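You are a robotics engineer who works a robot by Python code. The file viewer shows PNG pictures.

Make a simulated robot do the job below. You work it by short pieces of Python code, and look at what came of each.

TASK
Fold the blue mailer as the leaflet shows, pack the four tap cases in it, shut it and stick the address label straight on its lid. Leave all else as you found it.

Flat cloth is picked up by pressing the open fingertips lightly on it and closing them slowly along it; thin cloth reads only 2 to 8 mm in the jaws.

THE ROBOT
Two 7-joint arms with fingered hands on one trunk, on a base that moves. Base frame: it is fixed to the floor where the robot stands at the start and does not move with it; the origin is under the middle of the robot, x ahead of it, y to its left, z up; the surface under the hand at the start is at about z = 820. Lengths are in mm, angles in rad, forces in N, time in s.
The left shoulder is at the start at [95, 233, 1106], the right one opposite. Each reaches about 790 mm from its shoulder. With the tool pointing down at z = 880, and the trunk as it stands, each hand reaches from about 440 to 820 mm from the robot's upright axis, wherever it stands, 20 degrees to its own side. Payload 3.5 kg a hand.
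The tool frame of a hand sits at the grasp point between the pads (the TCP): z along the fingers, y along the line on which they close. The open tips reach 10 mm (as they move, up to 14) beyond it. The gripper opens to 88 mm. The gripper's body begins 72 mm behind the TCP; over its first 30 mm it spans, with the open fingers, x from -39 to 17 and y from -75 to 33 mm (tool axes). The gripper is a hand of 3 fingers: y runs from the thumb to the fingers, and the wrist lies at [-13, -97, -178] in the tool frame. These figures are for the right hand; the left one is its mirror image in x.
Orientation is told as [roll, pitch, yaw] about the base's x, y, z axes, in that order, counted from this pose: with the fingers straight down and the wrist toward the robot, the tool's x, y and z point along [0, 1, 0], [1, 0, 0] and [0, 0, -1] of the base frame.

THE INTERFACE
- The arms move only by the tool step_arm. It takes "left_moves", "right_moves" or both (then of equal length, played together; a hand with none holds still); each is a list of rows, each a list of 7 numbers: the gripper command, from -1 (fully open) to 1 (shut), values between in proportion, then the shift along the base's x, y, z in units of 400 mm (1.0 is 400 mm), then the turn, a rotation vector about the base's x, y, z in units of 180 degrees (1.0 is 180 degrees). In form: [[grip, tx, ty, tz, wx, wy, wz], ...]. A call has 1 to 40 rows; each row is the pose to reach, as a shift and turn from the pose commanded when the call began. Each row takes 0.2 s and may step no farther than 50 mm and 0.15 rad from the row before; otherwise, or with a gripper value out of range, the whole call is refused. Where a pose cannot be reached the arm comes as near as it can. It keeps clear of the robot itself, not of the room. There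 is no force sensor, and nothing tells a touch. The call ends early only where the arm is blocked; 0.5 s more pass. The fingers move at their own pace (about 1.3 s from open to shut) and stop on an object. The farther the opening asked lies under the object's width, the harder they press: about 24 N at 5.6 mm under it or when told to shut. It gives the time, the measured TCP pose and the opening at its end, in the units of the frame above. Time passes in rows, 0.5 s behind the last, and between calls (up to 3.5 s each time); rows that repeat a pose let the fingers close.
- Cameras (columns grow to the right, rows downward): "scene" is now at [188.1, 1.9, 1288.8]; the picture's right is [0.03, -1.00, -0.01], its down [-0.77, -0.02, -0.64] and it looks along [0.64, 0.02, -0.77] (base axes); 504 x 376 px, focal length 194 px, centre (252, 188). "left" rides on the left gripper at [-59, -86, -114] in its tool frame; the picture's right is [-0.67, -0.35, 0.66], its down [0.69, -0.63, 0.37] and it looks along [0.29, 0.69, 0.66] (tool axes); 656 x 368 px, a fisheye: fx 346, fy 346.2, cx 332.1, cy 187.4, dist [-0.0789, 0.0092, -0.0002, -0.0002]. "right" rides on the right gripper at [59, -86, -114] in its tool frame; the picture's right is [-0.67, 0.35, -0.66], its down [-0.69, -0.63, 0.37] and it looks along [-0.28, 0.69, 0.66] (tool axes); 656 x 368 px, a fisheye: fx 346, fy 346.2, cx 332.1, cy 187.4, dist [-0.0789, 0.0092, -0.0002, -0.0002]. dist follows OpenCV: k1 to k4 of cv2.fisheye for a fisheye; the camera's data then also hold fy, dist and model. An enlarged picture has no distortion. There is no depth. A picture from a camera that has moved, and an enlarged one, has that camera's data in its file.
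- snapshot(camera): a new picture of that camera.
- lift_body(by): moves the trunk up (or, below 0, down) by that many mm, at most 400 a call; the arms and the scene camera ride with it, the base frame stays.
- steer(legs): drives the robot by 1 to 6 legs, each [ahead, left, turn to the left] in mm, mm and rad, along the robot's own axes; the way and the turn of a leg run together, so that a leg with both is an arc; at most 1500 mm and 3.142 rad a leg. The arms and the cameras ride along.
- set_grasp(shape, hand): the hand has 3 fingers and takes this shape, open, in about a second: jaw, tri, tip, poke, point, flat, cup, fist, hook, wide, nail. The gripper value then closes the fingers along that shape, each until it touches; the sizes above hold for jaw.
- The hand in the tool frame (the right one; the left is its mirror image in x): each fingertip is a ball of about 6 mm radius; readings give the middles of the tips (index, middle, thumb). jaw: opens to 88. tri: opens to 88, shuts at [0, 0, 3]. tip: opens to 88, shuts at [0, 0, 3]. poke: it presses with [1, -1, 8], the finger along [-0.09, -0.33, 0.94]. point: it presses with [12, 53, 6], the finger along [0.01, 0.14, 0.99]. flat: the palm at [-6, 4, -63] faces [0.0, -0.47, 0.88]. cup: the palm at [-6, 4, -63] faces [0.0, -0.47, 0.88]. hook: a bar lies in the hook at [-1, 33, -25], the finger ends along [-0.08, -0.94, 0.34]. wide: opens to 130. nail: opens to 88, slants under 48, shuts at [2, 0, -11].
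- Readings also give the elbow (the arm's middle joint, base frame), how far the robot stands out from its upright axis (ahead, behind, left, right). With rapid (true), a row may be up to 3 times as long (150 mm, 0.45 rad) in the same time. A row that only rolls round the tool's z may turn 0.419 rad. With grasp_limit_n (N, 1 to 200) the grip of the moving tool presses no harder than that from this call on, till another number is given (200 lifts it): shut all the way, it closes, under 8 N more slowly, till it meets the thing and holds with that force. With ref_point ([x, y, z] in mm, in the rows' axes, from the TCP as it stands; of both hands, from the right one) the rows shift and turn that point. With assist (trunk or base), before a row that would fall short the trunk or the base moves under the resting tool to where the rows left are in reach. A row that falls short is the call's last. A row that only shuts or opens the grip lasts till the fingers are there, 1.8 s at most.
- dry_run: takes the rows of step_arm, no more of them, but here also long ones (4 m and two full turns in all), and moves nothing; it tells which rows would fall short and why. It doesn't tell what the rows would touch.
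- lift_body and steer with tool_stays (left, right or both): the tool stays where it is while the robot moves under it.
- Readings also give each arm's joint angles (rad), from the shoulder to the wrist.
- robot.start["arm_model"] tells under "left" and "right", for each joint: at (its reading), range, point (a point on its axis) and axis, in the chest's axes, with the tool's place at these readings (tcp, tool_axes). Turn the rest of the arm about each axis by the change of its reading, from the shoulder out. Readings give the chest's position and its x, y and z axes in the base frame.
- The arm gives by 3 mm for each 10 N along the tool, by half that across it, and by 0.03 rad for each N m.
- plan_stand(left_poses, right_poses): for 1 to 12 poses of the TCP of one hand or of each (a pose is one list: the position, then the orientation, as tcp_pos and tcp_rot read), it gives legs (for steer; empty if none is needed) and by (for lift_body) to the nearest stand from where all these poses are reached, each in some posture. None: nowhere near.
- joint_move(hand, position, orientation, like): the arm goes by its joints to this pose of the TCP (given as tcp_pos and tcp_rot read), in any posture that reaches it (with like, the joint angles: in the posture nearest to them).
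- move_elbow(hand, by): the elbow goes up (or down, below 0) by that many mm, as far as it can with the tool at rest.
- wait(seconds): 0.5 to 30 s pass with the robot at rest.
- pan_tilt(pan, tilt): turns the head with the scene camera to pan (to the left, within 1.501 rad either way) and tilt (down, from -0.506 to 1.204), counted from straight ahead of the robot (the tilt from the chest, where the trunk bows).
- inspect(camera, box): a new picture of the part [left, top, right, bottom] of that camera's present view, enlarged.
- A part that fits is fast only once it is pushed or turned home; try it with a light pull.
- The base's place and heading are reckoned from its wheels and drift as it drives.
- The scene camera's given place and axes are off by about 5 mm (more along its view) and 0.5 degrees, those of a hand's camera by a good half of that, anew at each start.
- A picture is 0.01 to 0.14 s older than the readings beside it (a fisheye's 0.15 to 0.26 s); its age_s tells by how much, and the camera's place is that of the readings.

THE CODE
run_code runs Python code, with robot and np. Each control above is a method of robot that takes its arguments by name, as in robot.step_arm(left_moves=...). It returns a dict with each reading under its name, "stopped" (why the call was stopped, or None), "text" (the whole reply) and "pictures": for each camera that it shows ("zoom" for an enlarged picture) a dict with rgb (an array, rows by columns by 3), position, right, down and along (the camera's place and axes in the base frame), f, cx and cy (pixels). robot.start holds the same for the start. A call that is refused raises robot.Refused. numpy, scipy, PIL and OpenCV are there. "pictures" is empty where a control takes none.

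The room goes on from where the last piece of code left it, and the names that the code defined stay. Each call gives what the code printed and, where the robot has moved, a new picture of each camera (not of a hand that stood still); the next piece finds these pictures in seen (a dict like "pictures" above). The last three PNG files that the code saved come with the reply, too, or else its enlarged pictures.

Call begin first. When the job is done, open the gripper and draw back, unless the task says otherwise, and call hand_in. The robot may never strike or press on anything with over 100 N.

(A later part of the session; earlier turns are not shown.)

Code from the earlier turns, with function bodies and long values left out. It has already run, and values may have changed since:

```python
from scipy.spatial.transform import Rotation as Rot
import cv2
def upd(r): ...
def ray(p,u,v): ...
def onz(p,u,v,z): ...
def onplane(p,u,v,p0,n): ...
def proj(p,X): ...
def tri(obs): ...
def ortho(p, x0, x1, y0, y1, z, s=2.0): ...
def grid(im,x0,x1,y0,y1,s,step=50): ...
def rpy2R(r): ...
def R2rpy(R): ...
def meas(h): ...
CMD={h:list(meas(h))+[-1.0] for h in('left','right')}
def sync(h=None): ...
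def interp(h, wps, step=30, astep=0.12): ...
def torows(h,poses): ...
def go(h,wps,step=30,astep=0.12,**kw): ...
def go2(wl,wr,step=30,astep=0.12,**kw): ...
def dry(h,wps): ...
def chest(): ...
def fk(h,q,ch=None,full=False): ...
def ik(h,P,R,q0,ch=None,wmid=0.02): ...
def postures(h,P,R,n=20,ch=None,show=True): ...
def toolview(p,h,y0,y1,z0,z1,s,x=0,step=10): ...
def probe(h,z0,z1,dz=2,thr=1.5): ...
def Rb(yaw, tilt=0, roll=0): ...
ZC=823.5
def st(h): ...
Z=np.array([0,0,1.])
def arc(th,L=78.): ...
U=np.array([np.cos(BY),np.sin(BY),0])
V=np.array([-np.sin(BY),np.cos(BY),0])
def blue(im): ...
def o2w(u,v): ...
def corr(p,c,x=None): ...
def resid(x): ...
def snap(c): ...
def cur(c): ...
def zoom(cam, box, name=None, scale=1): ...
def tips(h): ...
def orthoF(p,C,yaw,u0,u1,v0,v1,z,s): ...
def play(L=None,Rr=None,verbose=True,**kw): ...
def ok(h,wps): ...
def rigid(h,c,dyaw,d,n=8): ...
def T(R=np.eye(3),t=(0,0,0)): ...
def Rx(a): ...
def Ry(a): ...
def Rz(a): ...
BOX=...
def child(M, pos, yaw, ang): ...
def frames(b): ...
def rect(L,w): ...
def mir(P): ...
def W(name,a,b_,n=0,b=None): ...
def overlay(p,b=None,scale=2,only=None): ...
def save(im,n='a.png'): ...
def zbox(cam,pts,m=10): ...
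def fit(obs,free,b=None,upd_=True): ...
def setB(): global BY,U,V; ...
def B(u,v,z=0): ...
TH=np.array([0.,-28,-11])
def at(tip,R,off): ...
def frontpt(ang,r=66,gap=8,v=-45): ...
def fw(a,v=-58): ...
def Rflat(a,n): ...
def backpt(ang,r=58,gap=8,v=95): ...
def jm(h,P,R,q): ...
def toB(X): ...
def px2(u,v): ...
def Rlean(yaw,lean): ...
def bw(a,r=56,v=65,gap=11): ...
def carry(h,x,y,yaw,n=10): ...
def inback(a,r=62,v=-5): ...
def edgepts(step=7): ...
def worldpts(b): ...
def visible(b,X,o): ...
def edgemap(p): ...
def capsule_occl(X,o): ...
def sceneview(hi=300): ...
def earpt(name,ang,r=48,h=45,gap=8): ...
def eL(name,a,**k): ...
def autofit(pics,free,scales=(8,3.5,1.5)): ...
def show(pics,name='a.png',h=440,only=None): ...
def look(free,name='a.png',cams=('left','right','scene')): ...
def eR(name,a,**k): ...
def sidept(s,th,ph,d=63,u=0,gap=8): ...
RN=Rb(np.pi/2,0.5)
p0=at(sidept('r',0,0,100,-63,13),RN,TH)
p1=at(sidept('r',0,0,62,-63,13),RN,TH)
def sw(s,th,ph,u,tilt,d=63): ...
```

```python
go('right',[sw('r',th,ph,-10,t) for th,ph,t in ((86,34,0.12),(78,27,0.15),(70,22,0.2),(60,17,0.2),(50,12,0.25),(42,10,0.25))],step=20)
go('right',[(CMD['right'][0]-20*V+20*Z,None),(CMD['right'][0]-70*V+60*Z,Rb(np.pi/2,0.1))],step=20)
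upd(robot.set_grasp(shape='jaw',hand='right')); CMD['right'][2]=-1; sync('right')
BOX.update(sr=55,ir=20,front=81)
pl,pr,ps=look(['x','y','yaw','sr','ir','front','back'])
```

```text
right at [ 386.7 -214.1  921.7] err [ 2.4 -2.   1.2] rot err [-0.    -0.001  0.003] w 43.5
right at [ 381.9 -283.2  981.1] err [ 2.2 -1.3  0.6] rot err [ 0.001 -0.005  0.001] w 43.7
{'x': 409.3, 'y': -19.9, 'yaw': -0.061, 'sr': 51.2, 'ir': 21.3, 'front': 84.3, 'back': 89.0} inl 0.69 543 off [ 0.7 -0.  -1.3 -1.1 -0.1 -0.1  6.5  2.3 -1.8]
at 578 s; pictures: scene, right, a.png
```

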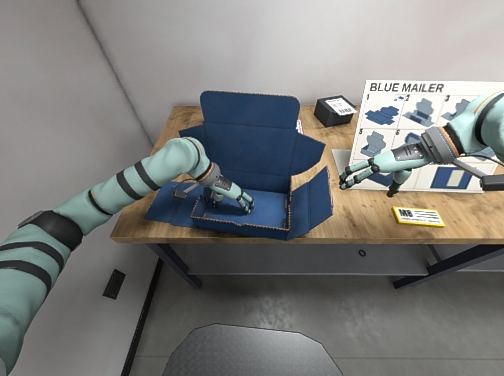

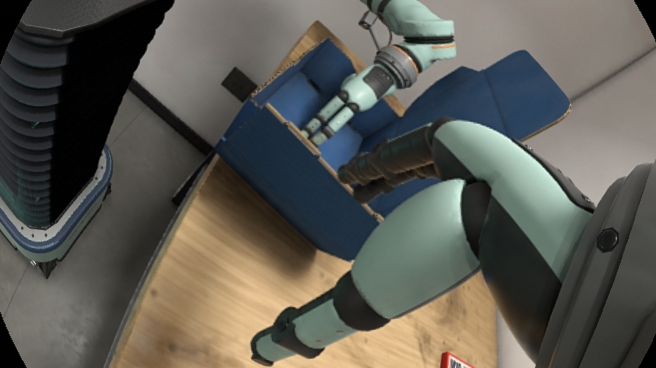

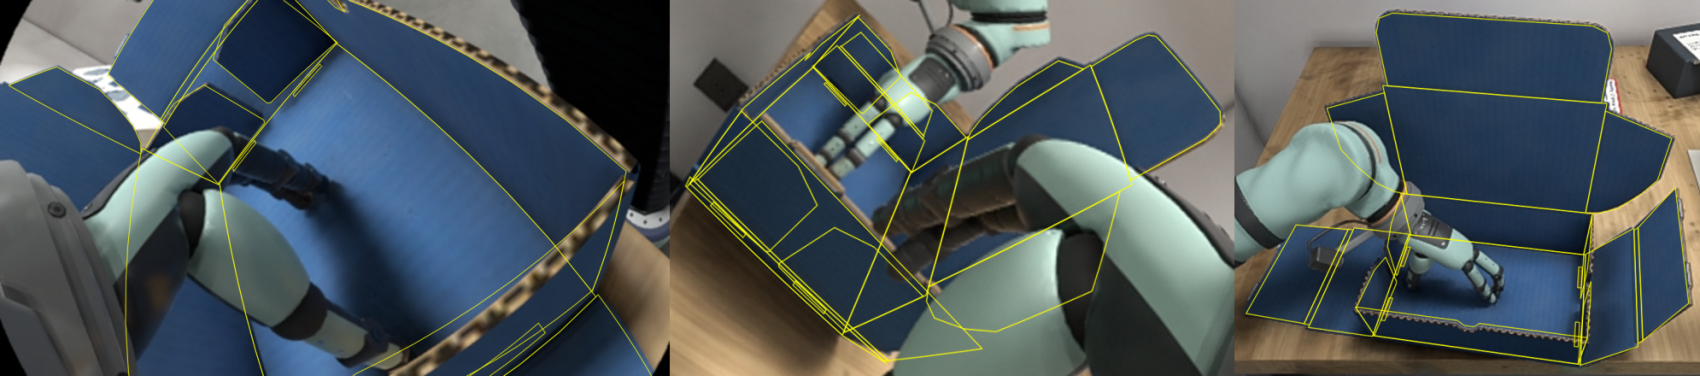

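```python
FJ=np.array([0,50,3.])
def push1(s,th,ph,d=55,tilt=0.0,u=0):
    R=Rb(np.pi/2 if s=='r' else -np.pi/2,tilt); p,_=at(sidept(s,th,ph,d,u,7.5),R,FJ); return (p,R,-1.0)
def pinch2(s,ph,zT,d=55,vT=125.0,u=0,sq=0):
    sg=-1 if s=='r' else 1
    F=sidept(s,90,ph,d,u,7.0); Tm=B(u,sg*vT,zT); e=F-Tm; L=np.linalg.norm(e); tilt=np.arcsin(e[2]/L)
    R=Rb(np.pi/2 if s=='r' else -np.pi/2,tilt); w=np.clip(L-12-sq,0,88)
    return ((F+Tm)/2-R@np.array([0,0,2.3]),R,1-2*w/88)
for ph,zT in ((80,62),(90,58),(105,52),(120,46),(140,36),(160,27),(180,21)):
    p=pinch2('r',ph,zT); print(ph,toB(p[0]),round(p[2],2),np.round(R2rpy(p[1]),2))
wp=[push1('r',40,15),push1('r',50,21),push1('r',62,23),push1('r',74,25),push1('r',86,28),push1('r',90,38,tilt=0.05),push1('r',90,50,tilt=0.1),push1('r',90,62,tilt=0.2),push1('r',90,74,tilt=0.28)]
assert ok('right',wp+[pinch2('r',120,46),pinch2('r',180,21)])
go('right',wp[:1],step=20); sync('right')
go('right',wp[1:],step=14)
go('right',[pinch2('r',84,61,vT=135),pinch2('r',92,57,vT=128),pinch2('r',100,54),pinch2('r',108,51)],step=6,grasp_limit_n=25)
BOX.update(sr=89,ir=108,front=86)
print([toB(t) for t in tips('right')],st('left'))
pl,pr,ps=look(['x','y','yaw','sr','ir','front','back'])
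save(zbox('scene',[B(-90,-20,100),B(80,-20,100),B(80,-140,0),B(-90,-140,0)],12)['rgb'],'b.png')
```

```text
80 [ -0.  -93.9  82.6] -0.42 [ 0.   -0.52  1.51]
90 [ -0.  -92.5  75.8] -0.41 [ 0.   -0.44  1.51]
105 [  0.  -92.   65.3] -0.34 [ 0.   -0.32  1.51]
120 [ -0.  -93.4  55. ] -0.22 [-0.   -0.21  1.51]
140 [ -0.  -98.1  41.4] 0.03 [-0.   -0.11  1.51]
160 [  -0.  -105.5   30.5] 0.38 [ 0.   -0.06  1.51]
180 [  -0.  -114.7   24. ] 0.79 [ 0.   -0.07  1.51]
right at [ 391.9 -287.6  919.5] err [-0.9  1.6 -1.7] rot err [ 0.002  0.006 -0.005] w 87.6
right at [ 402.1 -132.4  919.5] err [-0.4 -0.9  2.5] rot err [ 0.    -0.     0.001] w 87.6
right at [ 403.8 -113.2  887.3] err [ 0.1 -1.4  1.5] rot err [-0.003 -0.005  0.001] w 60.2
[array([ -5.5, -57.7,  72.5]), array([  9.3, -55.8,  72.7]), array([   0.2, -128.8,   51.9])] left cmd [405.3  19.3 825.5] err [-0.1  2.3  6.1] rot [-0.014 -0.     0.001] tips [[-4.7, 47.9, 2.4], [9.3, 51.6, 2.8], [0.5, -50.5, 0.6]]
{'x': 409.1, 'y': -12.2, 'yaw': -0.064, 'sr': 95.3, 'ir': 101.3, 'front': 86.1, 'back': 88.9} inl 0.64 442 off [ 0.5  0.3 -1.1 -0.8 -0.4 -0.4  5.5  1.9 -1.2]
at 590 s; pictures: scene, right, a.png, b.png
```

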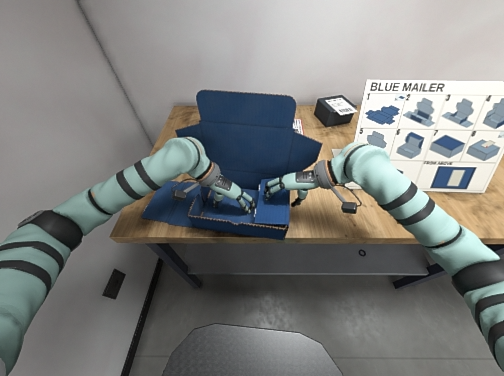

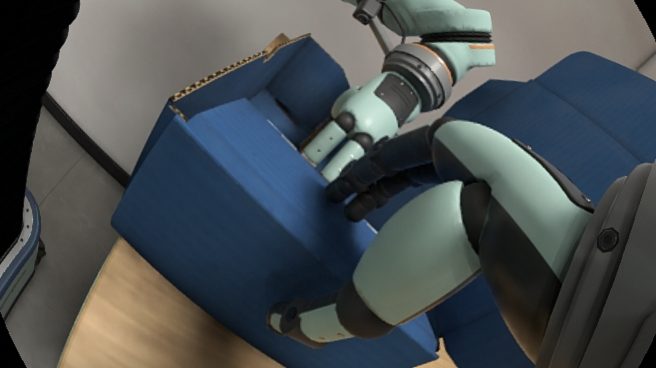

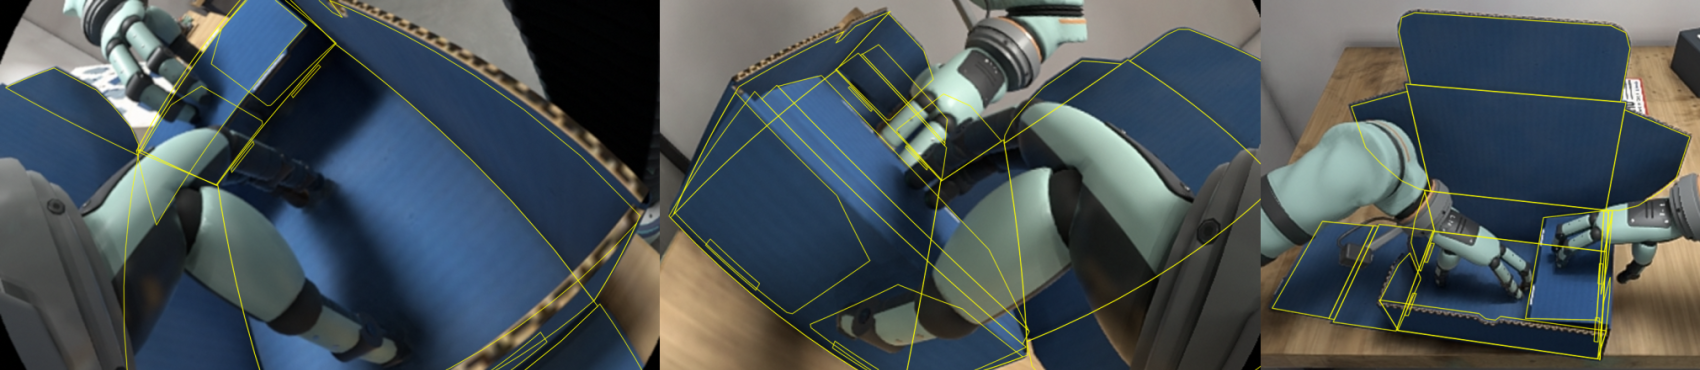

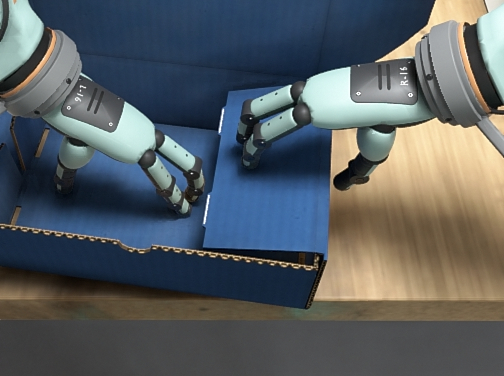

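```python
BOX['sr']=90
go('right',[pinch2('r',ph,zT) for ph,zT in ((108,51),(114,49),(120,46),(126,43),(132,40),(138,37),(144,34),(150,31))],step=4)
BOX.update(sr=90,ir=150)
print([toB(t) for t in tips('right')],st('left'))
pl,pr,ps=look(['x','y','yaw','sr','ir','front','back'])
save(zbox('scene',[B(-90,-20,100),B(80,-20,100),B(80,-140,0),B(-90,-140,0)],12)['rgb'],'b.png')
```

```text
right at [ 402.6 -115.2  861.6] err [-0.  -1.7  3.7] rot err [-0.006 -0.006 -0.001] w 31.6
[array([ -4.9, -82.3,  37.5]), array([  9.1, -81.2,  37.8]), array([  -0.6, -124.3,   35.4])] left cmd [405.3  19.3 825.5] err [-0.4 -0.8  6.4] rot [-0.012 -0.    -0.001] tips [[-4.7, 47.9, 2.4], [9.0, 48.4, 2.8], [0.5, -50.5, 0.6]]
{'x': 412.8, 'y': -12.4, 'yaw': -0.068, 'sr': 98.8, 'ir': 149.1, 'front': 82.9, 'back': 89.6} inl 0.63 354 off [ 0.6 -0.  -0.6 -0.7 -0.2 -0.5  0.5  3.5  0.8]
at 598 s; pictures: scene, right, a.png, b.png
```

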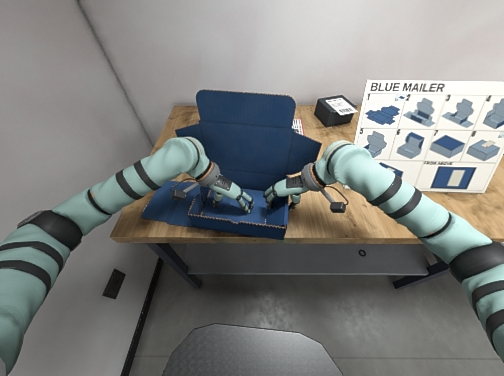

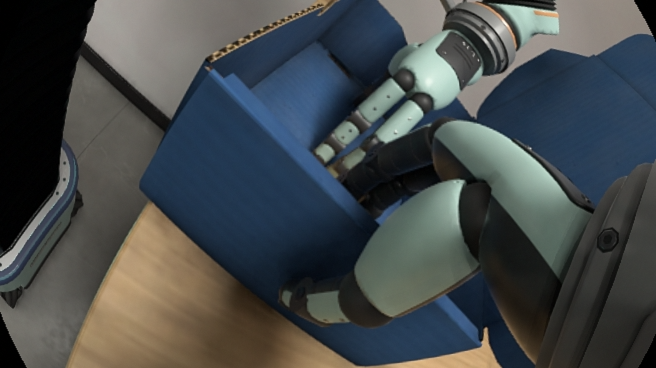

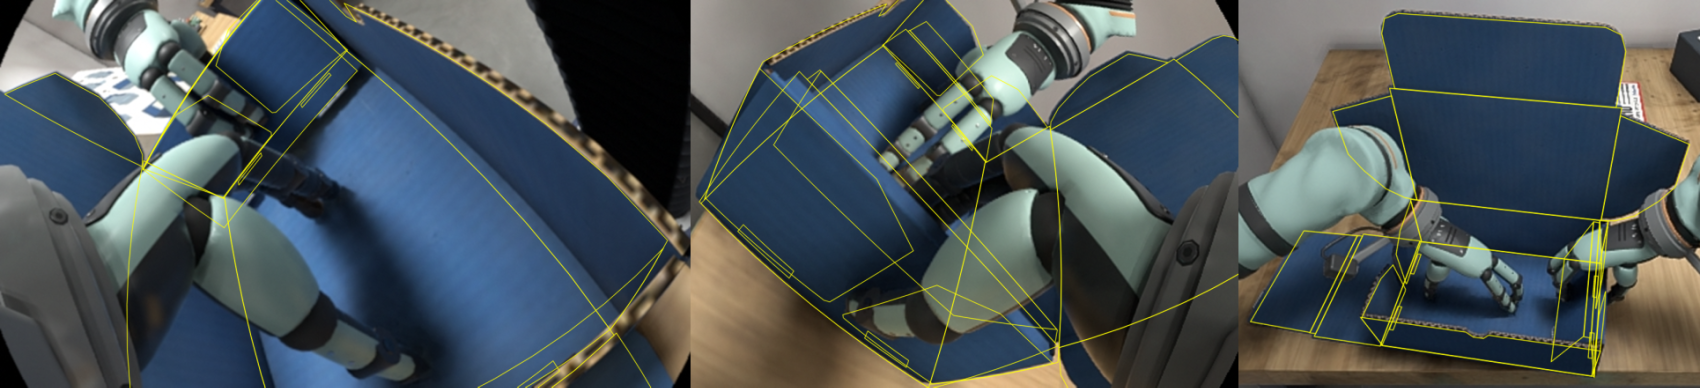

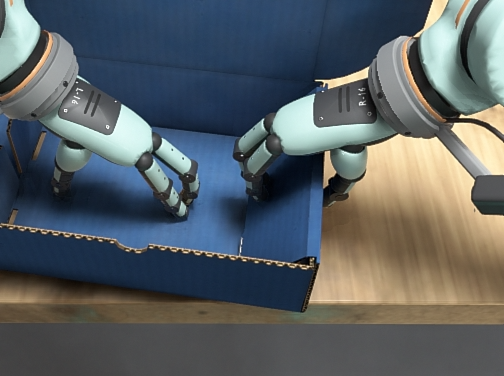

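```python
BOX.update(x=409.3,y=-12.3,yaw=-0.065,sr=90); setB()
go('right',[pinch2('r',ph,zT,d=57) for ph,zT in ((155,29),(160,27),(165,25),(170,23),(175,21),(180,20),(180,20))],step=3)
print([toB(t) for t in tips('right')],st('left'))
im1=zbox('scene',[B(-90,-40,100),B(80,-40,100),B(80,-140,0),B(-90,-140,0)],12)['rgb']
go('right',[(None,None,1.0)])
print([toB(t) for t in tips('right')],st('left'))
save(np.hstack([im1,zbox('scene',[B(-90,-40,100),B(80,-40,100),B(80,-140,0),B(-90,-140,0)],12)['rgb']]),'b.png')
save(zbox('left',[B(-70,-112,0),B(70,-112,0),B(-70,-112,50)],15)['rgb'],'a.png')
```

```text
right at [ 402.8 -123.3  854.4] err [0.9 3.3 9.4] rot err [ 0.003 -0.004  0.   ] w 23.0
[array([ -4.3, -92.1,  29.3]), array([  9.7, -92.1,  30.3]), array([   1.1, -123.9,   30.9])] left cmd [405.3  19.3 825.5] err [-1.4  2.8  5.7] rot [-0.014 -0.     0.001] tips [[-4.7, 47.9, 2.4], [8.7, 52.0, 3.0], [0.5, -50.5, 0.6]]
right at [ 402.8 -123.6  854.4] err [0.9 3.  9.4] rot err [ 0.003 -0.004 -0.002] w 23.0
[array([ -4.2, -92.4,  29.3]), array([  9.8, -92.5,  30.3]), array([   1.2, -123.3,   30.5])] left cmd [405.3  19.3 825.5] err [-1.   0.3  6.2] rot [-0.012 -0.    -0.001] tips [[-4.7, 47.9, 2.4], [8.9, 51.3, 3.3], [0.7, -50.9, 1.6]]
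at 604 s; pictures: scene, right, b.png, a.png
```

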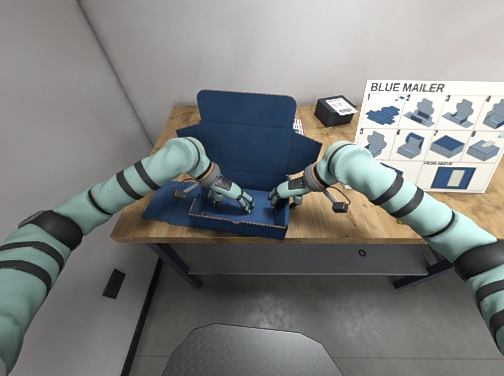

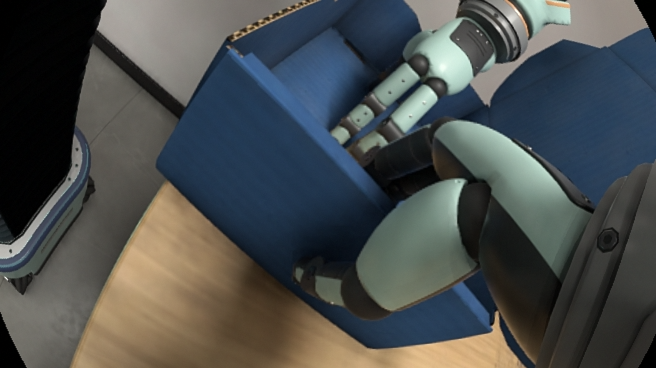

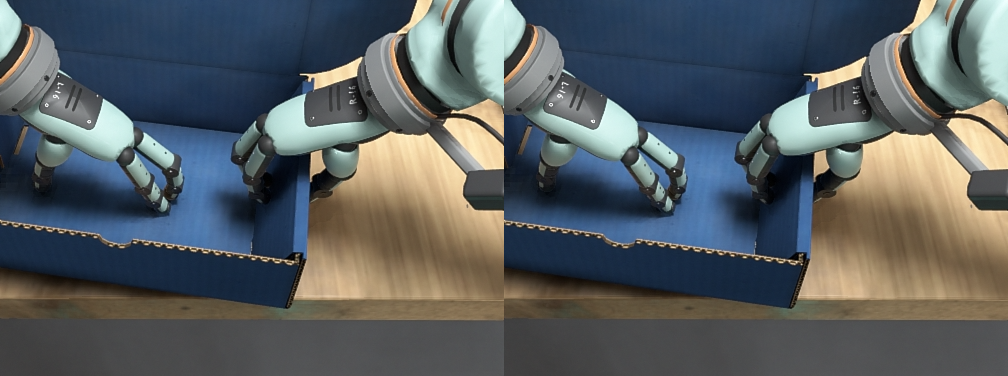

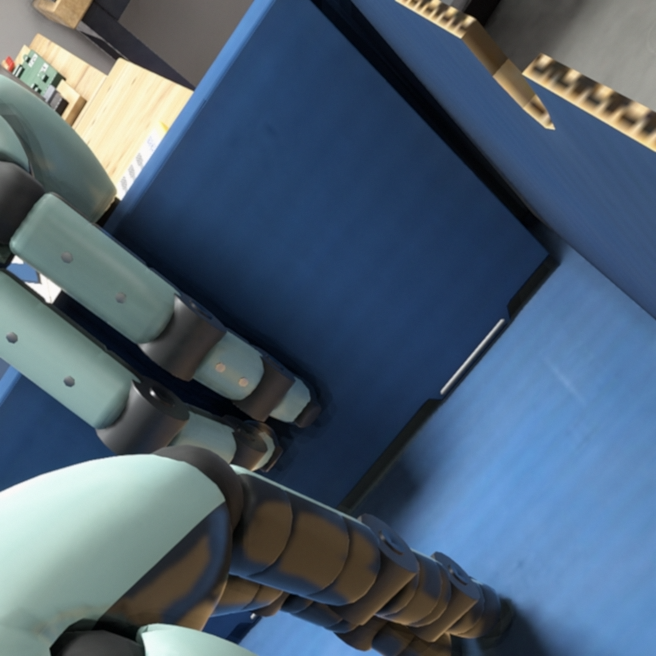

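```python
RT=Rb(np.pi/2,0.16)
go('right',[(B(0,-110,36),RT,0.3)],step=3,astep=0.03); print([toB(t) for t in tips('right')])
go('right',[(B(0,-111,33),RT,0.5),(B(0,-113,32),RT,0.7),(B(0,-114.5,32),RT,1.0)],step=0.7); print([toB(t) for t in tips('right')],st('left'))
go('right',[(None,None,1.0)])
save(zbox('left',[B(-70,-112,0),B(70,-112,0),B(-70,-112,50)],15)['rgb'],'a.png')
save(zbox('scene',[B(-90,-40,100),B(80,-40,100),B(80,-140,0),B(-90,-140,0)],12)['rgb'],'b.png')
```

```text
right at [ 401.8 -124.2  862. ] err [-0.4 -2.1  3.5] rot err [-0.004 -0.006  0.001] w 30.4
[array([ -6.4, -89.4,  40.1]), array([  8.5, -88.8,  40.2]), array([   0.2, -128. ,   36.3])]
right at [ 402.3 -126.6  858.2] err [ 0.4 -0.   3.7] rot err [ 0.001 -0.005  0.001] w 19.8
[array([ -5.1, -97.2,  35.9]), array([ 10.6, -96.8,  35.9]), array([   0.3, -126. ,   32.9])] left cmd [405.3  19.3 825.5] err [-0.1 -0.1  6. ] rot [-0.014 -0.    -0.001] tips [[-4.7, 47.9, 2.4], [9.4, 48.9, 2.7], [-1.1, -49.9, 0.9]]
right at [ 402.3 -126.6  858.2] err [ 0.4 -0.   3.7] rot err [ 0.001 -0.005  0.001] w 19.8
at 612 s; pictures: scene, right, a.png, b.png
```

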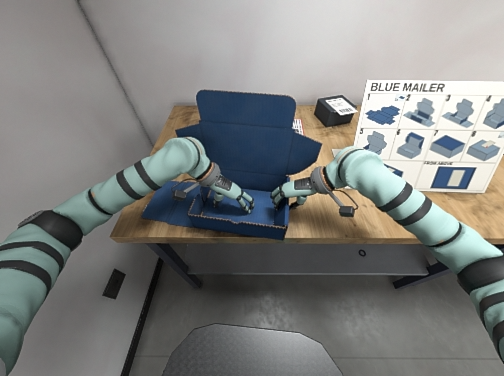

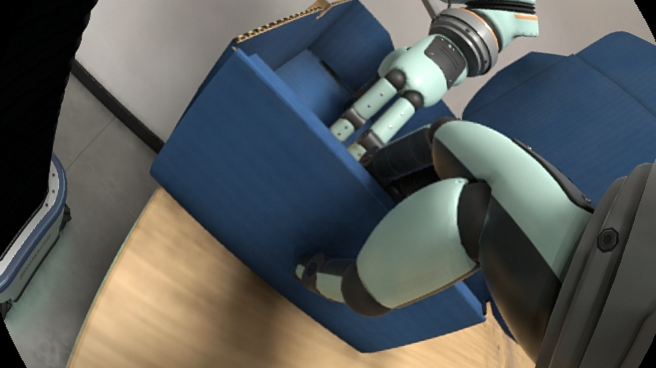

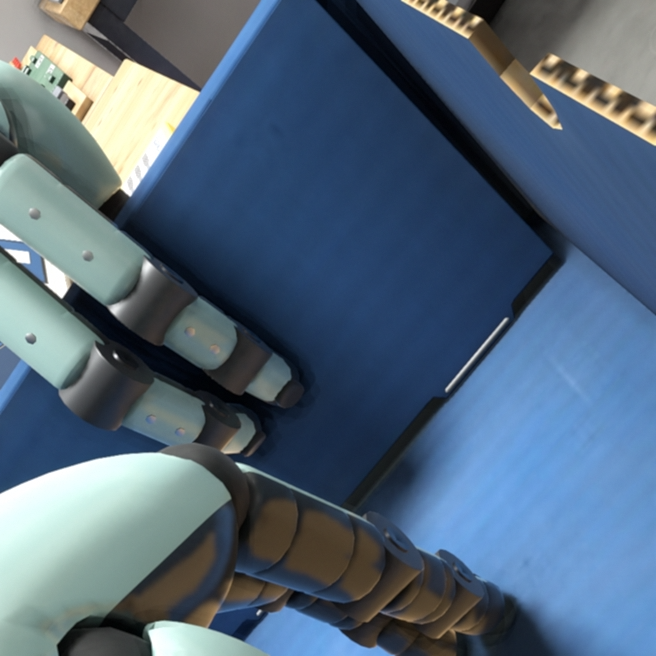

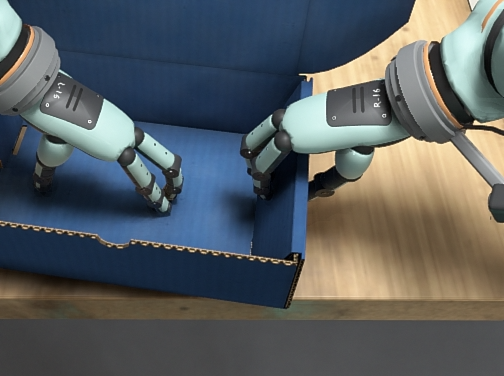

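```python
p=zbox('left',[B(-70,-112,0),B(70,-112,0),B(-70,-112,50)],15)
print(toB(onz(p,507,321,ZC)),toB(onz(p,447,395,ZC)),toB(onz(p,562,260,ZC)))
X=onz(p,478,358,ZC)
p1=zbox('left',[X+18*U,X-22*U,X+10*Z],6)
p2=zbox('scene',[W('il',74,20),W('il',74,55),W('il',82,55),W('il',60,40)],5)
save(np.hstack([p1['rgb'],cv2.resize(p2['rgb'],(879,656))]))
```

```text
[-53.6 -85.5   1. ] [-30.8 -84.6   1. ] [-72.5 -84.2   1. ]
at 614 s; pictures: a.png
```

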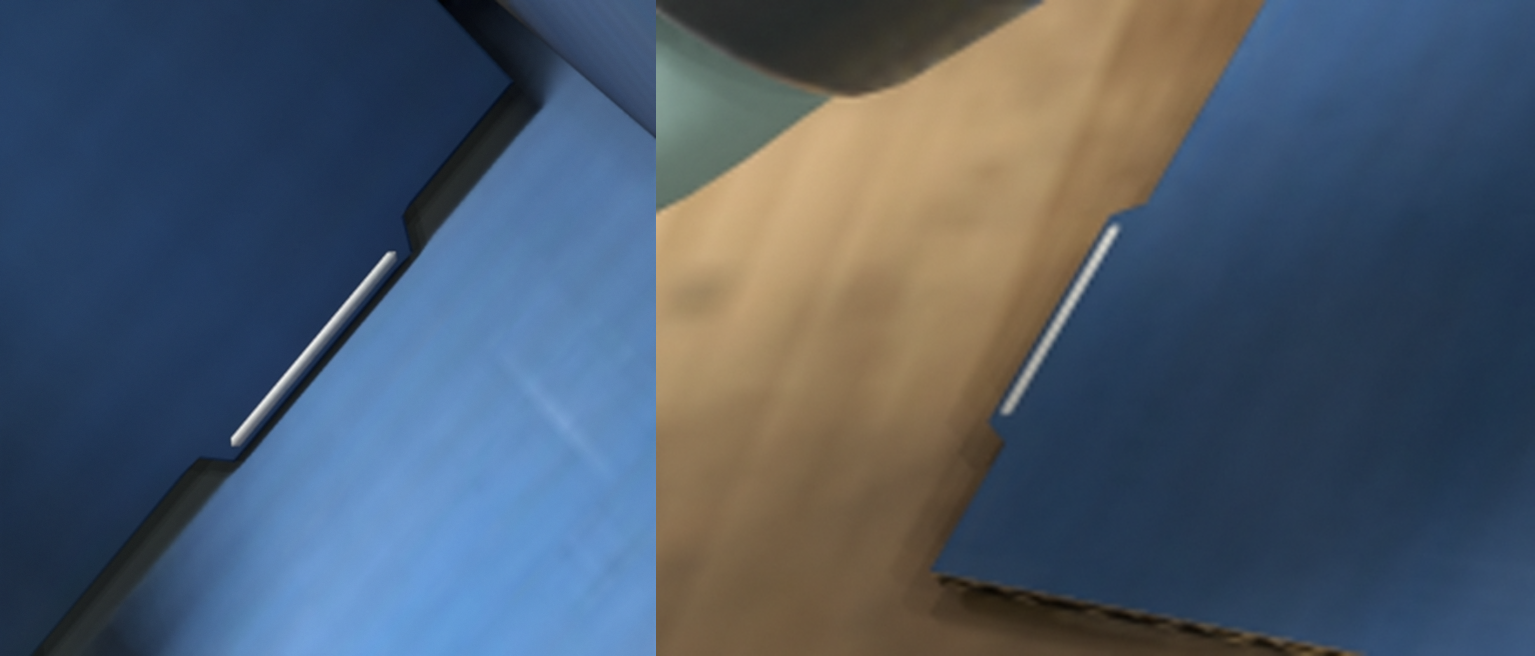

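```python
def rollabout(h,c,axis,ang,n):
    p,R,g=CMD[h]; out=[]
    for i in range(1,n+1):
        Q=Rot.from_rotvec(np.array(axis)*ang*i/n).as_matrix(); out.append((Q@(p-c)+c,Q@R))
    return out
c=tips('right')[2]
go('right',rollabout('right',c,U,0.16,8),grasp_limit_n=200); print([toB(t) for t in tips('right')])
p=zbox('left',[B(-70,-112,0),B(70,-112,0),B(-70,-112,50)],15); save(p['rgb'])
```

```text
right at [ 402.6 -128.6  858.3] err [ 0.7 -2.   2. ] rot err [-0.01  -0.004  0.008] w 17.9
[array([  -4.1, -100.6,   38.2]), array([   9.5, -101.2,   39.1]), array([  -1. , -124.1,   32.1])]
at 618 s; pictures: scene, right, a.png
```

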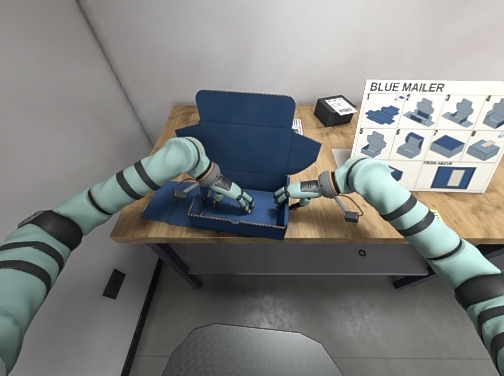

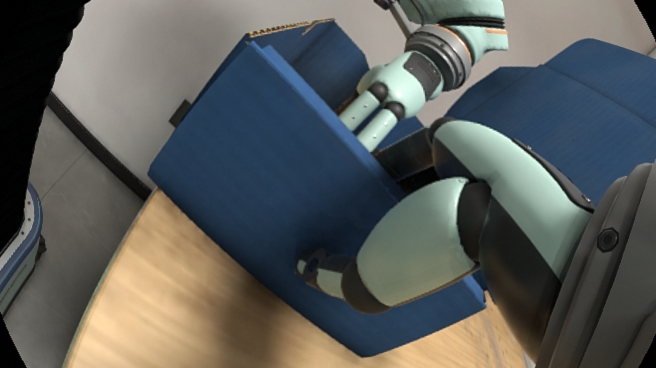

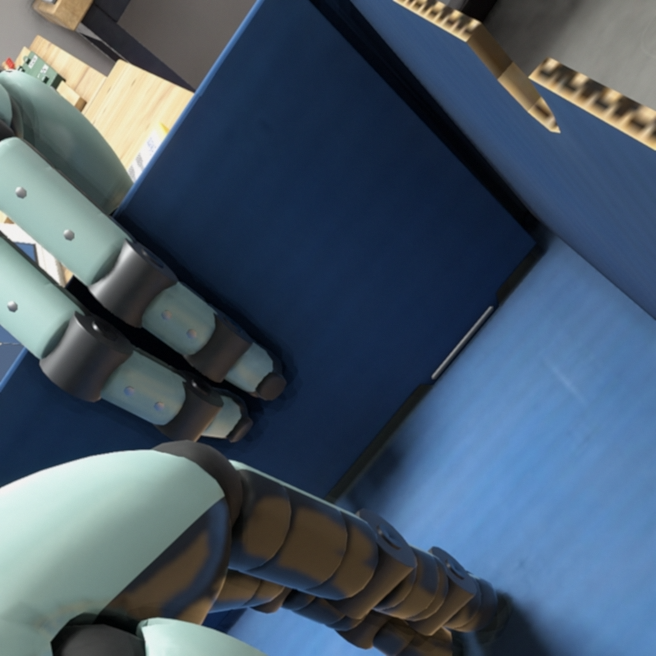

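```python
def jawpose(s,zT,w,tilt,vT=125.0,u=0):
    sg=-1 if s=='r' else 1; R=Rb(np.pi/2 if s=='r' else -np.pi/2,tilt)
    p,_=at(B(u,sg*vT,zT),R,[0,-(max(w,0)/2+6),2]); return (p,R,1-2*w/88)
go('right',[jawpose('r',33,26,0.2),jawpose('r',32,34,0.08)],step=1.5,astep=0.03)
go('right',[jawpose('r',22,38,0.04),jawpose('r',14,42,0.03)],step=3); print([toB(t) for t in tips('right')])
go('right',[jawpose('r',14,w,t) for w,t in ((36,0.03),(32,0.05),(28,0.08),(24,0.11))],step=0.8); print([toB(t) for t in tips('right')])
p=zbox('left',[B(-70,-112,0),B(70,-112,0),B(-70,-112,50)],15); save(p['rgb'])
```

```text
right at [ 403.2 -114.8  861. ] err [ 0.5 -0.5  2.7] rot err [-0.005 -0.002  0.   ] w 33.4
right at [ 402.5 -111.5  841.1] err [-0.4 -1.3  1.8] rot err [-0.006  0.003  0.001] w 41.3
[array([ -5.6, -72.8,  15.7]), array([  9.5, -72.2,  16.1]), array([  -0.8, -126. ,   14.6])]
right at [ 402.1 -121.8  842.3] err [-0.2 -2.4  1.8] rot err [-0.007  0.001  0.004] w 24.3
[array([ -4.6, -91.4,  18.3]), array([  9.2, -92.1,  18.4]), array([ 1.000e-01, -1.285e+02,  1.540e+01])]
at 629 s; pictures: scene, right, a.png
```

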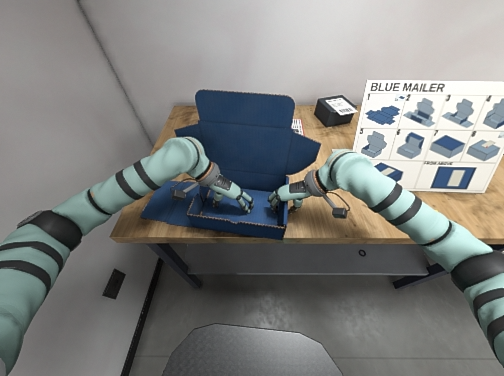

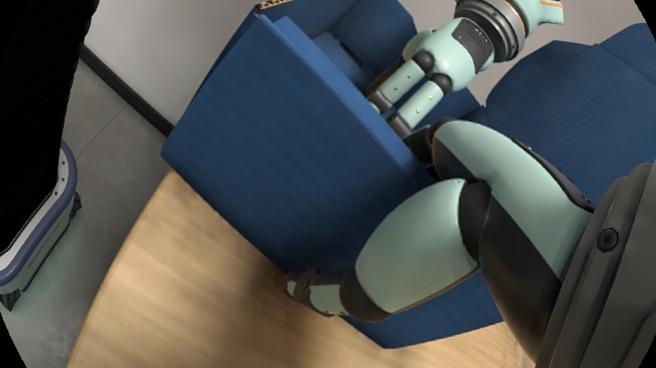

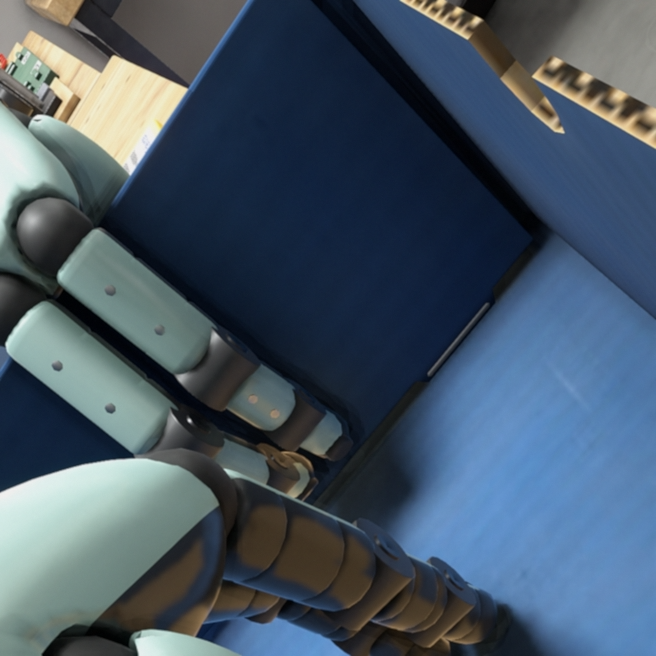

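```python
go('right',[jawpose('r',14,w,t,vT=123) for w,t in ((20,0.12),(16,0.13),(12,0.14),(8,0.14),(5,0.14))],step=0.8); print([toB(t) for t in tips('right')])
go('right',[(None,None,1.0)])
p=zbox('left',[B(-70,-112,0),B(70,-112,0),B(-70,-112,50)],15); save(p['rgb'])
save(zbox('scene',[B(-90,-40,100),B(80,-40,100),B(80,-140,0),B(-90,-140,0)],12)['rgb'],'b.png')
```

```text
right at [ 402.2 -129.6  842.6] err [ 0.4 -2.7  2.9] rot err [-0.008 -0.     0.   ] w 8.0
[array([  -4.8, -108. ,   17.9]), array([  10.2, -107. ,   18.4]), array([   0.2, -123.9,   18.3])]
right at [ 401.4 -128.8  841.7] err [-0.4 -1.9  2. ] rot err [-0.006 -0.002 -0.001] w 8.0
at 635 s; pictures: scene, right, a.png, b.png
```

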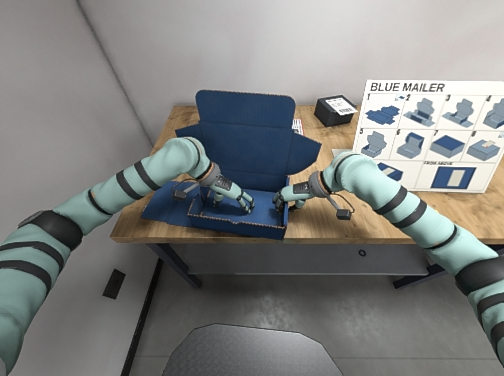

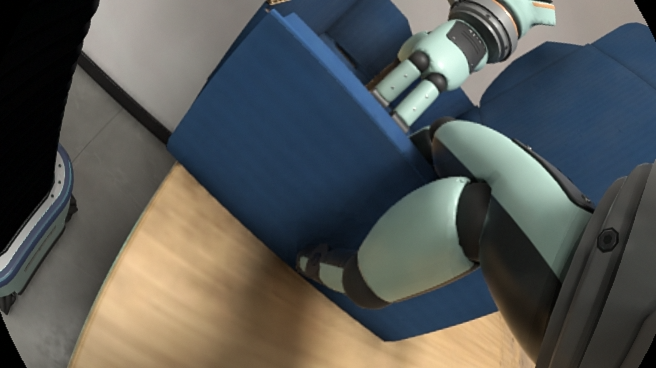

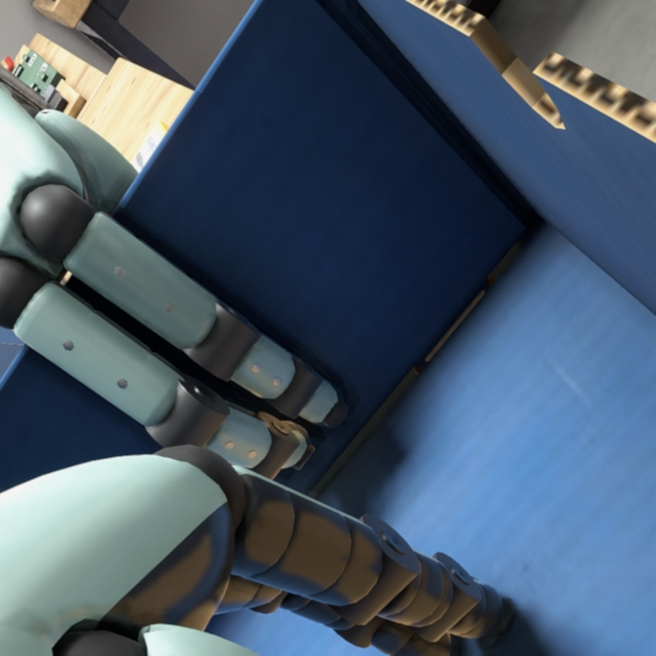

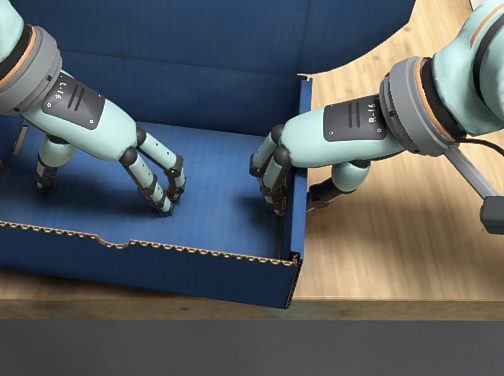

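```python
go('right',[(B(0,-113,18),Rb(np.pi/2,0.1),0.6)],step=1,astep=0.02)
go('right',[(None,None,0.3)])
go('right',[(CMD['right'][0]+90*Z,None)],step=15)
p=zbox('left',[B(-70,-112,0),B(70,-112,0),B(-70,-112,50)],15); save(p['rgb'])
save(zbox('scene',[B(-90,-40,100),B(80,-40,100),B(80,-140,0),B(-90,-140,0)],12)['rgb'],'b.png')
```

```text
right at [ 402.2 -126.3  843.2] err [ 0.2 -1.2  2.7] rot err [-0.002 -0.004  0.001] w 18.7
right at [ 402.1 -126.   843.3] err [ 0.1 -0.9  2.8] rot err [-0.002 -0.004  0.001] w 29.3
right at [ 400.7 -125.9  933.1] err [-1.3 -0.8  2.6] rot err [-0.002 -0.004  0.001] w 29.2
at 642 s; pictures: scene, right, a.png, b.png
```

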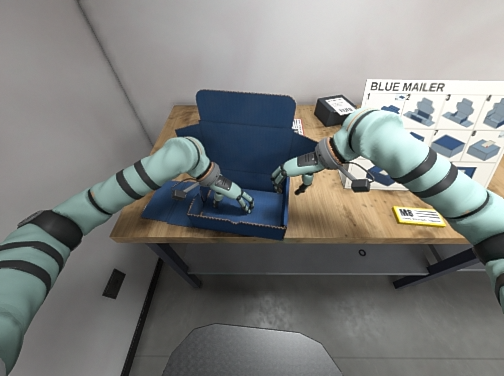

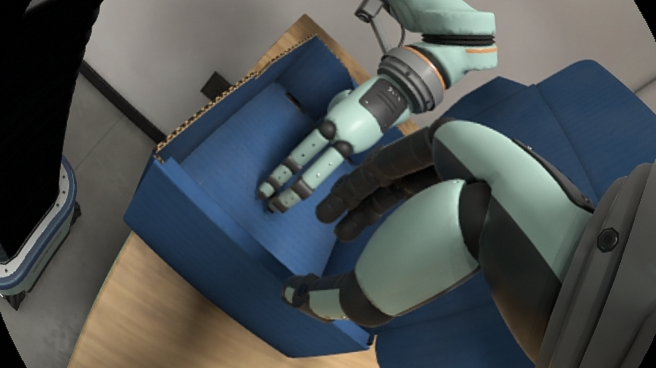

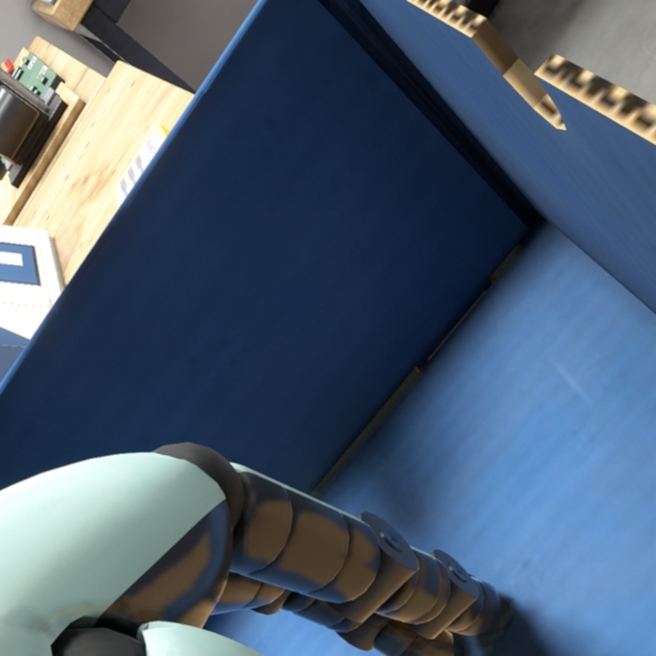

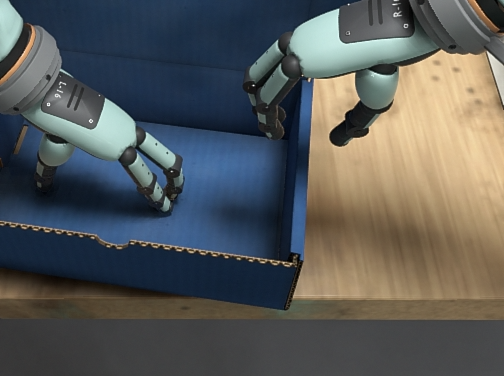

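```python
BOX.update(sr=90,ir=180,efr=90,ebr=90,front=86,back=89)
go('left',[(CMD['left'][0]+120*Z,None),(B(-40,260,170),Rb(-np.pi/2,0.1))],step=30)
pl,pr,ps=look(['x','y','yaw','front','back','efl','ebl'])
RH=Rb(np.pi/2,0.1)
go('right',[(B(0,-114,110),RH,0.2),(B(0,-114,35),RH)],step=15)
go('right',[(None,None,1.0)],grasp_limit_n=20)
carry('right',400,-25,0.17,12)
```

```text
left at [386.7 249.8 995.9] err [0.4 0.1 3.4] rot err [ 0.002 -0.001 -0.002] w 81.0
{'x': 407.1, 'y': -10.4, 'yaw': -0.076, 'front': 88.6, 'back': 88.6, 'efl': 94.3, 'ebl': 91.8} inl 0.61 627 off [-0.   0.5 -0.1 -0.4 -0.7 -1.3  6.1  3.3 -1.5]
right at [ 399.6 -125.1  859.1] err [ 1.2 -1.   1.6] rot err [-0.006 -0.002  0.006] w 34.9
right at [ 399.6 -125.5  859. ] err [ 1.2 -1.4  1.5] rot err [-0.006 -0.002  0.004] w 4.1
right at [ 419.  -139.6  859.7] err [-0.3 -2.2  2.2] rot err [-0.009 -0.003  0.002] w 2.5
at 656 s; pictures: scene, right, left, a.png
```

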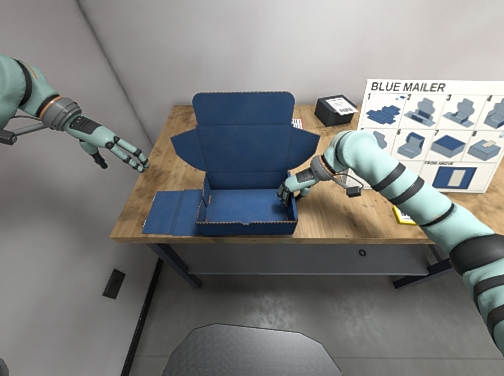

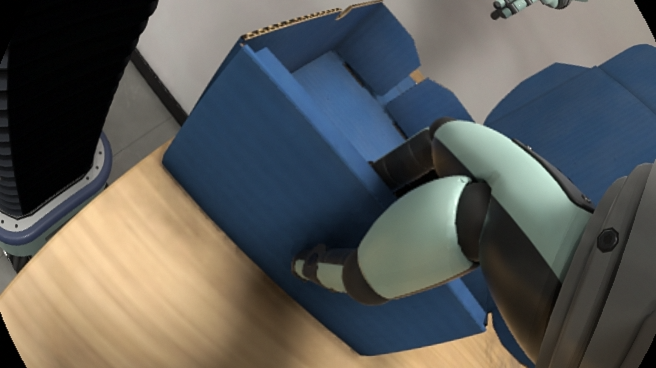

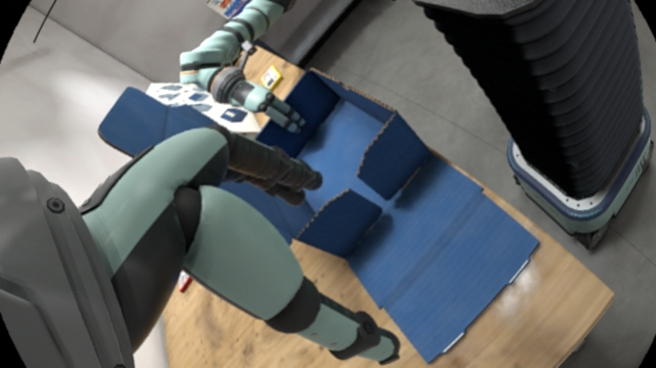

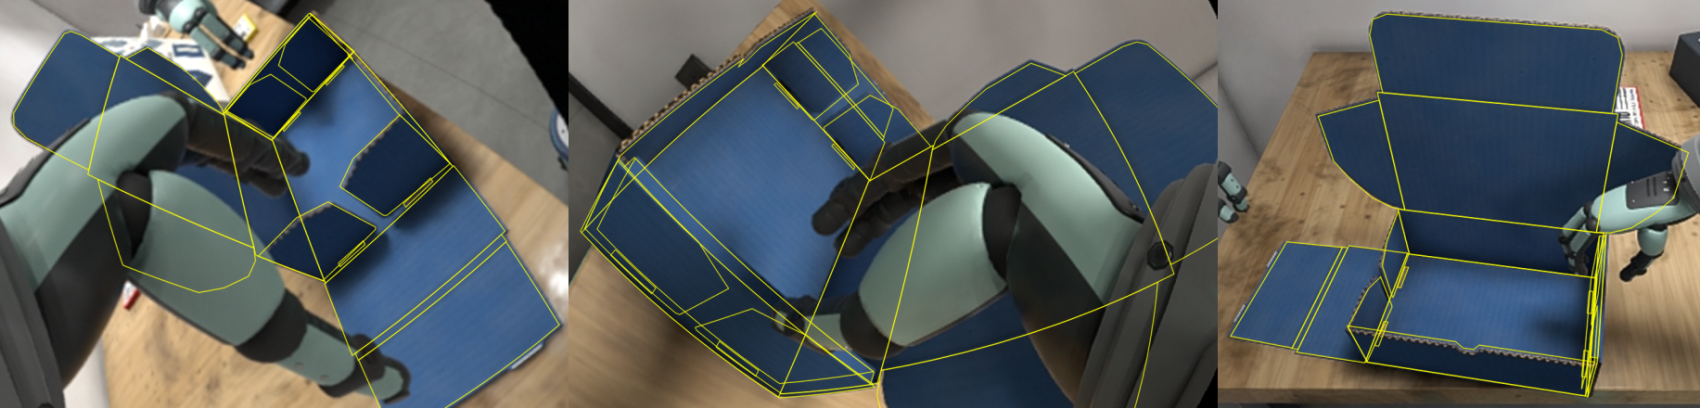

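```python
go('right',[(None,None,0.65)])
upd(robot.set_grasp(shape='nail',hand='left')); CMD['left'][2]=-1; sync('left')
BOX.update(x=415,y=-25,yaw=0.04); setB()
pl,pr,ps=look(['x','y','yaw','front','back','efl','ebl'])
print(W('il',74,70),B(-75.5,0))
```

```text
right at [ 418.9 -139.6  860. ] err [-0.4 -2.2  2.5] rot err [-0.009 -0.003  0.004] w 16.4
{'x': 403.2, 'y': -22.2, 'yaw': 0.12, 'front': 89.4, 'back': 88.7, 'efl': 96.0, 'ebl': 93.2} inl 0.6 591 off [ 0.1  0.2 -0.7 -0.4 -0.3 -0.6  5.1  1.4 -0.8]
[300.71121875 243.94222095 822.5       ] [328.24089516 -31.23884111 822.5       ]
at 660 s; pictures: scene, right, a.png
```

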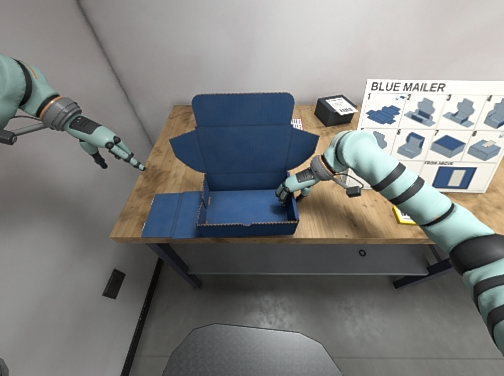

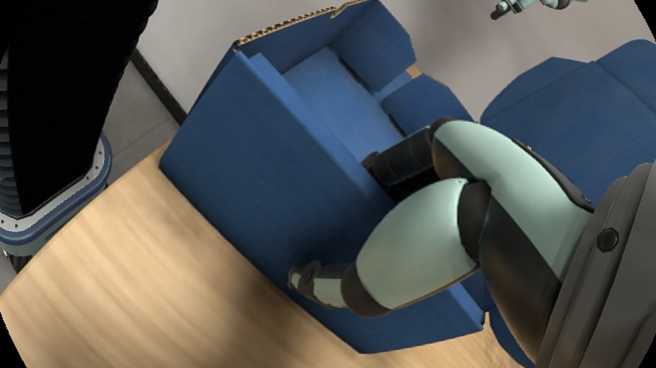

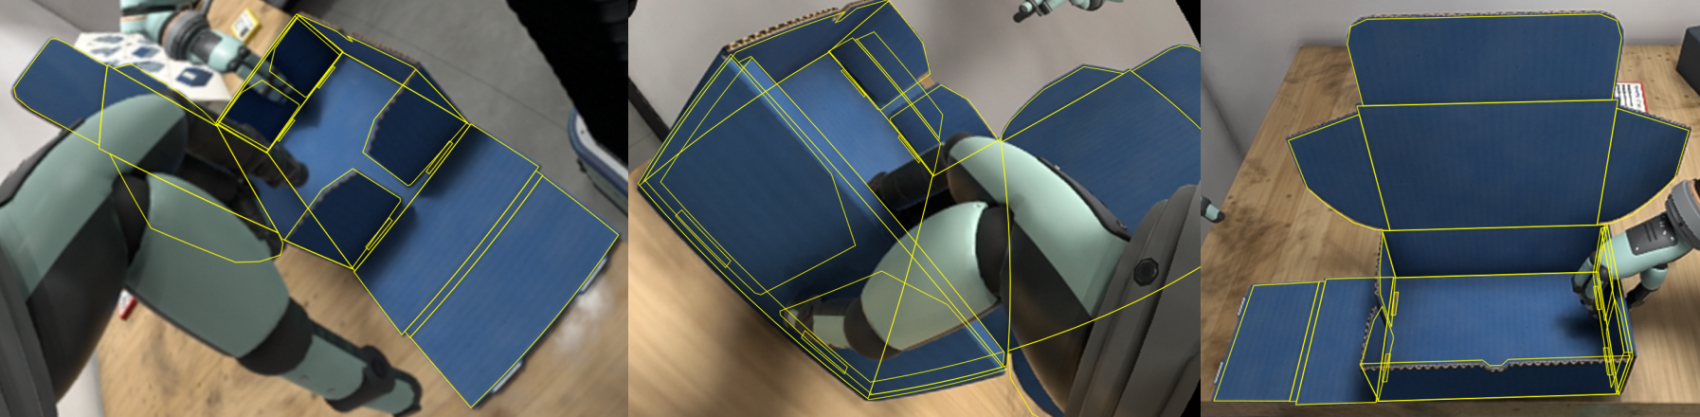

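```python
go('right',[(None,None,1.0)])
carry('right',393,-22,0.16,5)
go('right',[(None,None,0.3)])
go('right',[(CMD['right'][0]+85*Z,None)],step=20)
pl,pr,ps=look(['x','y','yaw','front','back','efl','ebl'])
print(W('il',74,70),B(-75.5,0))
```

```text
right at [ 418.9 -139.7  859.8] err [-0.4 -2.3  2.3] rot err [-0.009 -0.003  0.004] w 6.4
right at [ 413.  -138.8  859.1] err [-0.7 -2.4  1.6] rot err [-0.009 -0.001  0.002] w 6.1
right at [ 412.9 -138.9  858.9] err [-0.8 -2.5  1.4] rot err [-0.008  0.001  0.002] w 30.0
right at [ 413.2 -136.4  943.6] err [-0.5 -0.   1.1] rot err [-0.004 -0.002  0.002] w 30.6
{'x': 399.0, 'y': -21.4, 'yaw': 0.098, 'front': 89.0, 'back': 88.7, 'efl': 94.1, 'ebl': 91.9} inl 0.53 599 off [ 0.4  0.6 -0.5 -0.8 -0.8 -0.6  5.2  2.5 -0.9]
[302.12984399 246.83006196 822.5       ] [323.84032783 -28.87114387 822.5       ]
at 668 s; pictures: scene, right, a.png
```

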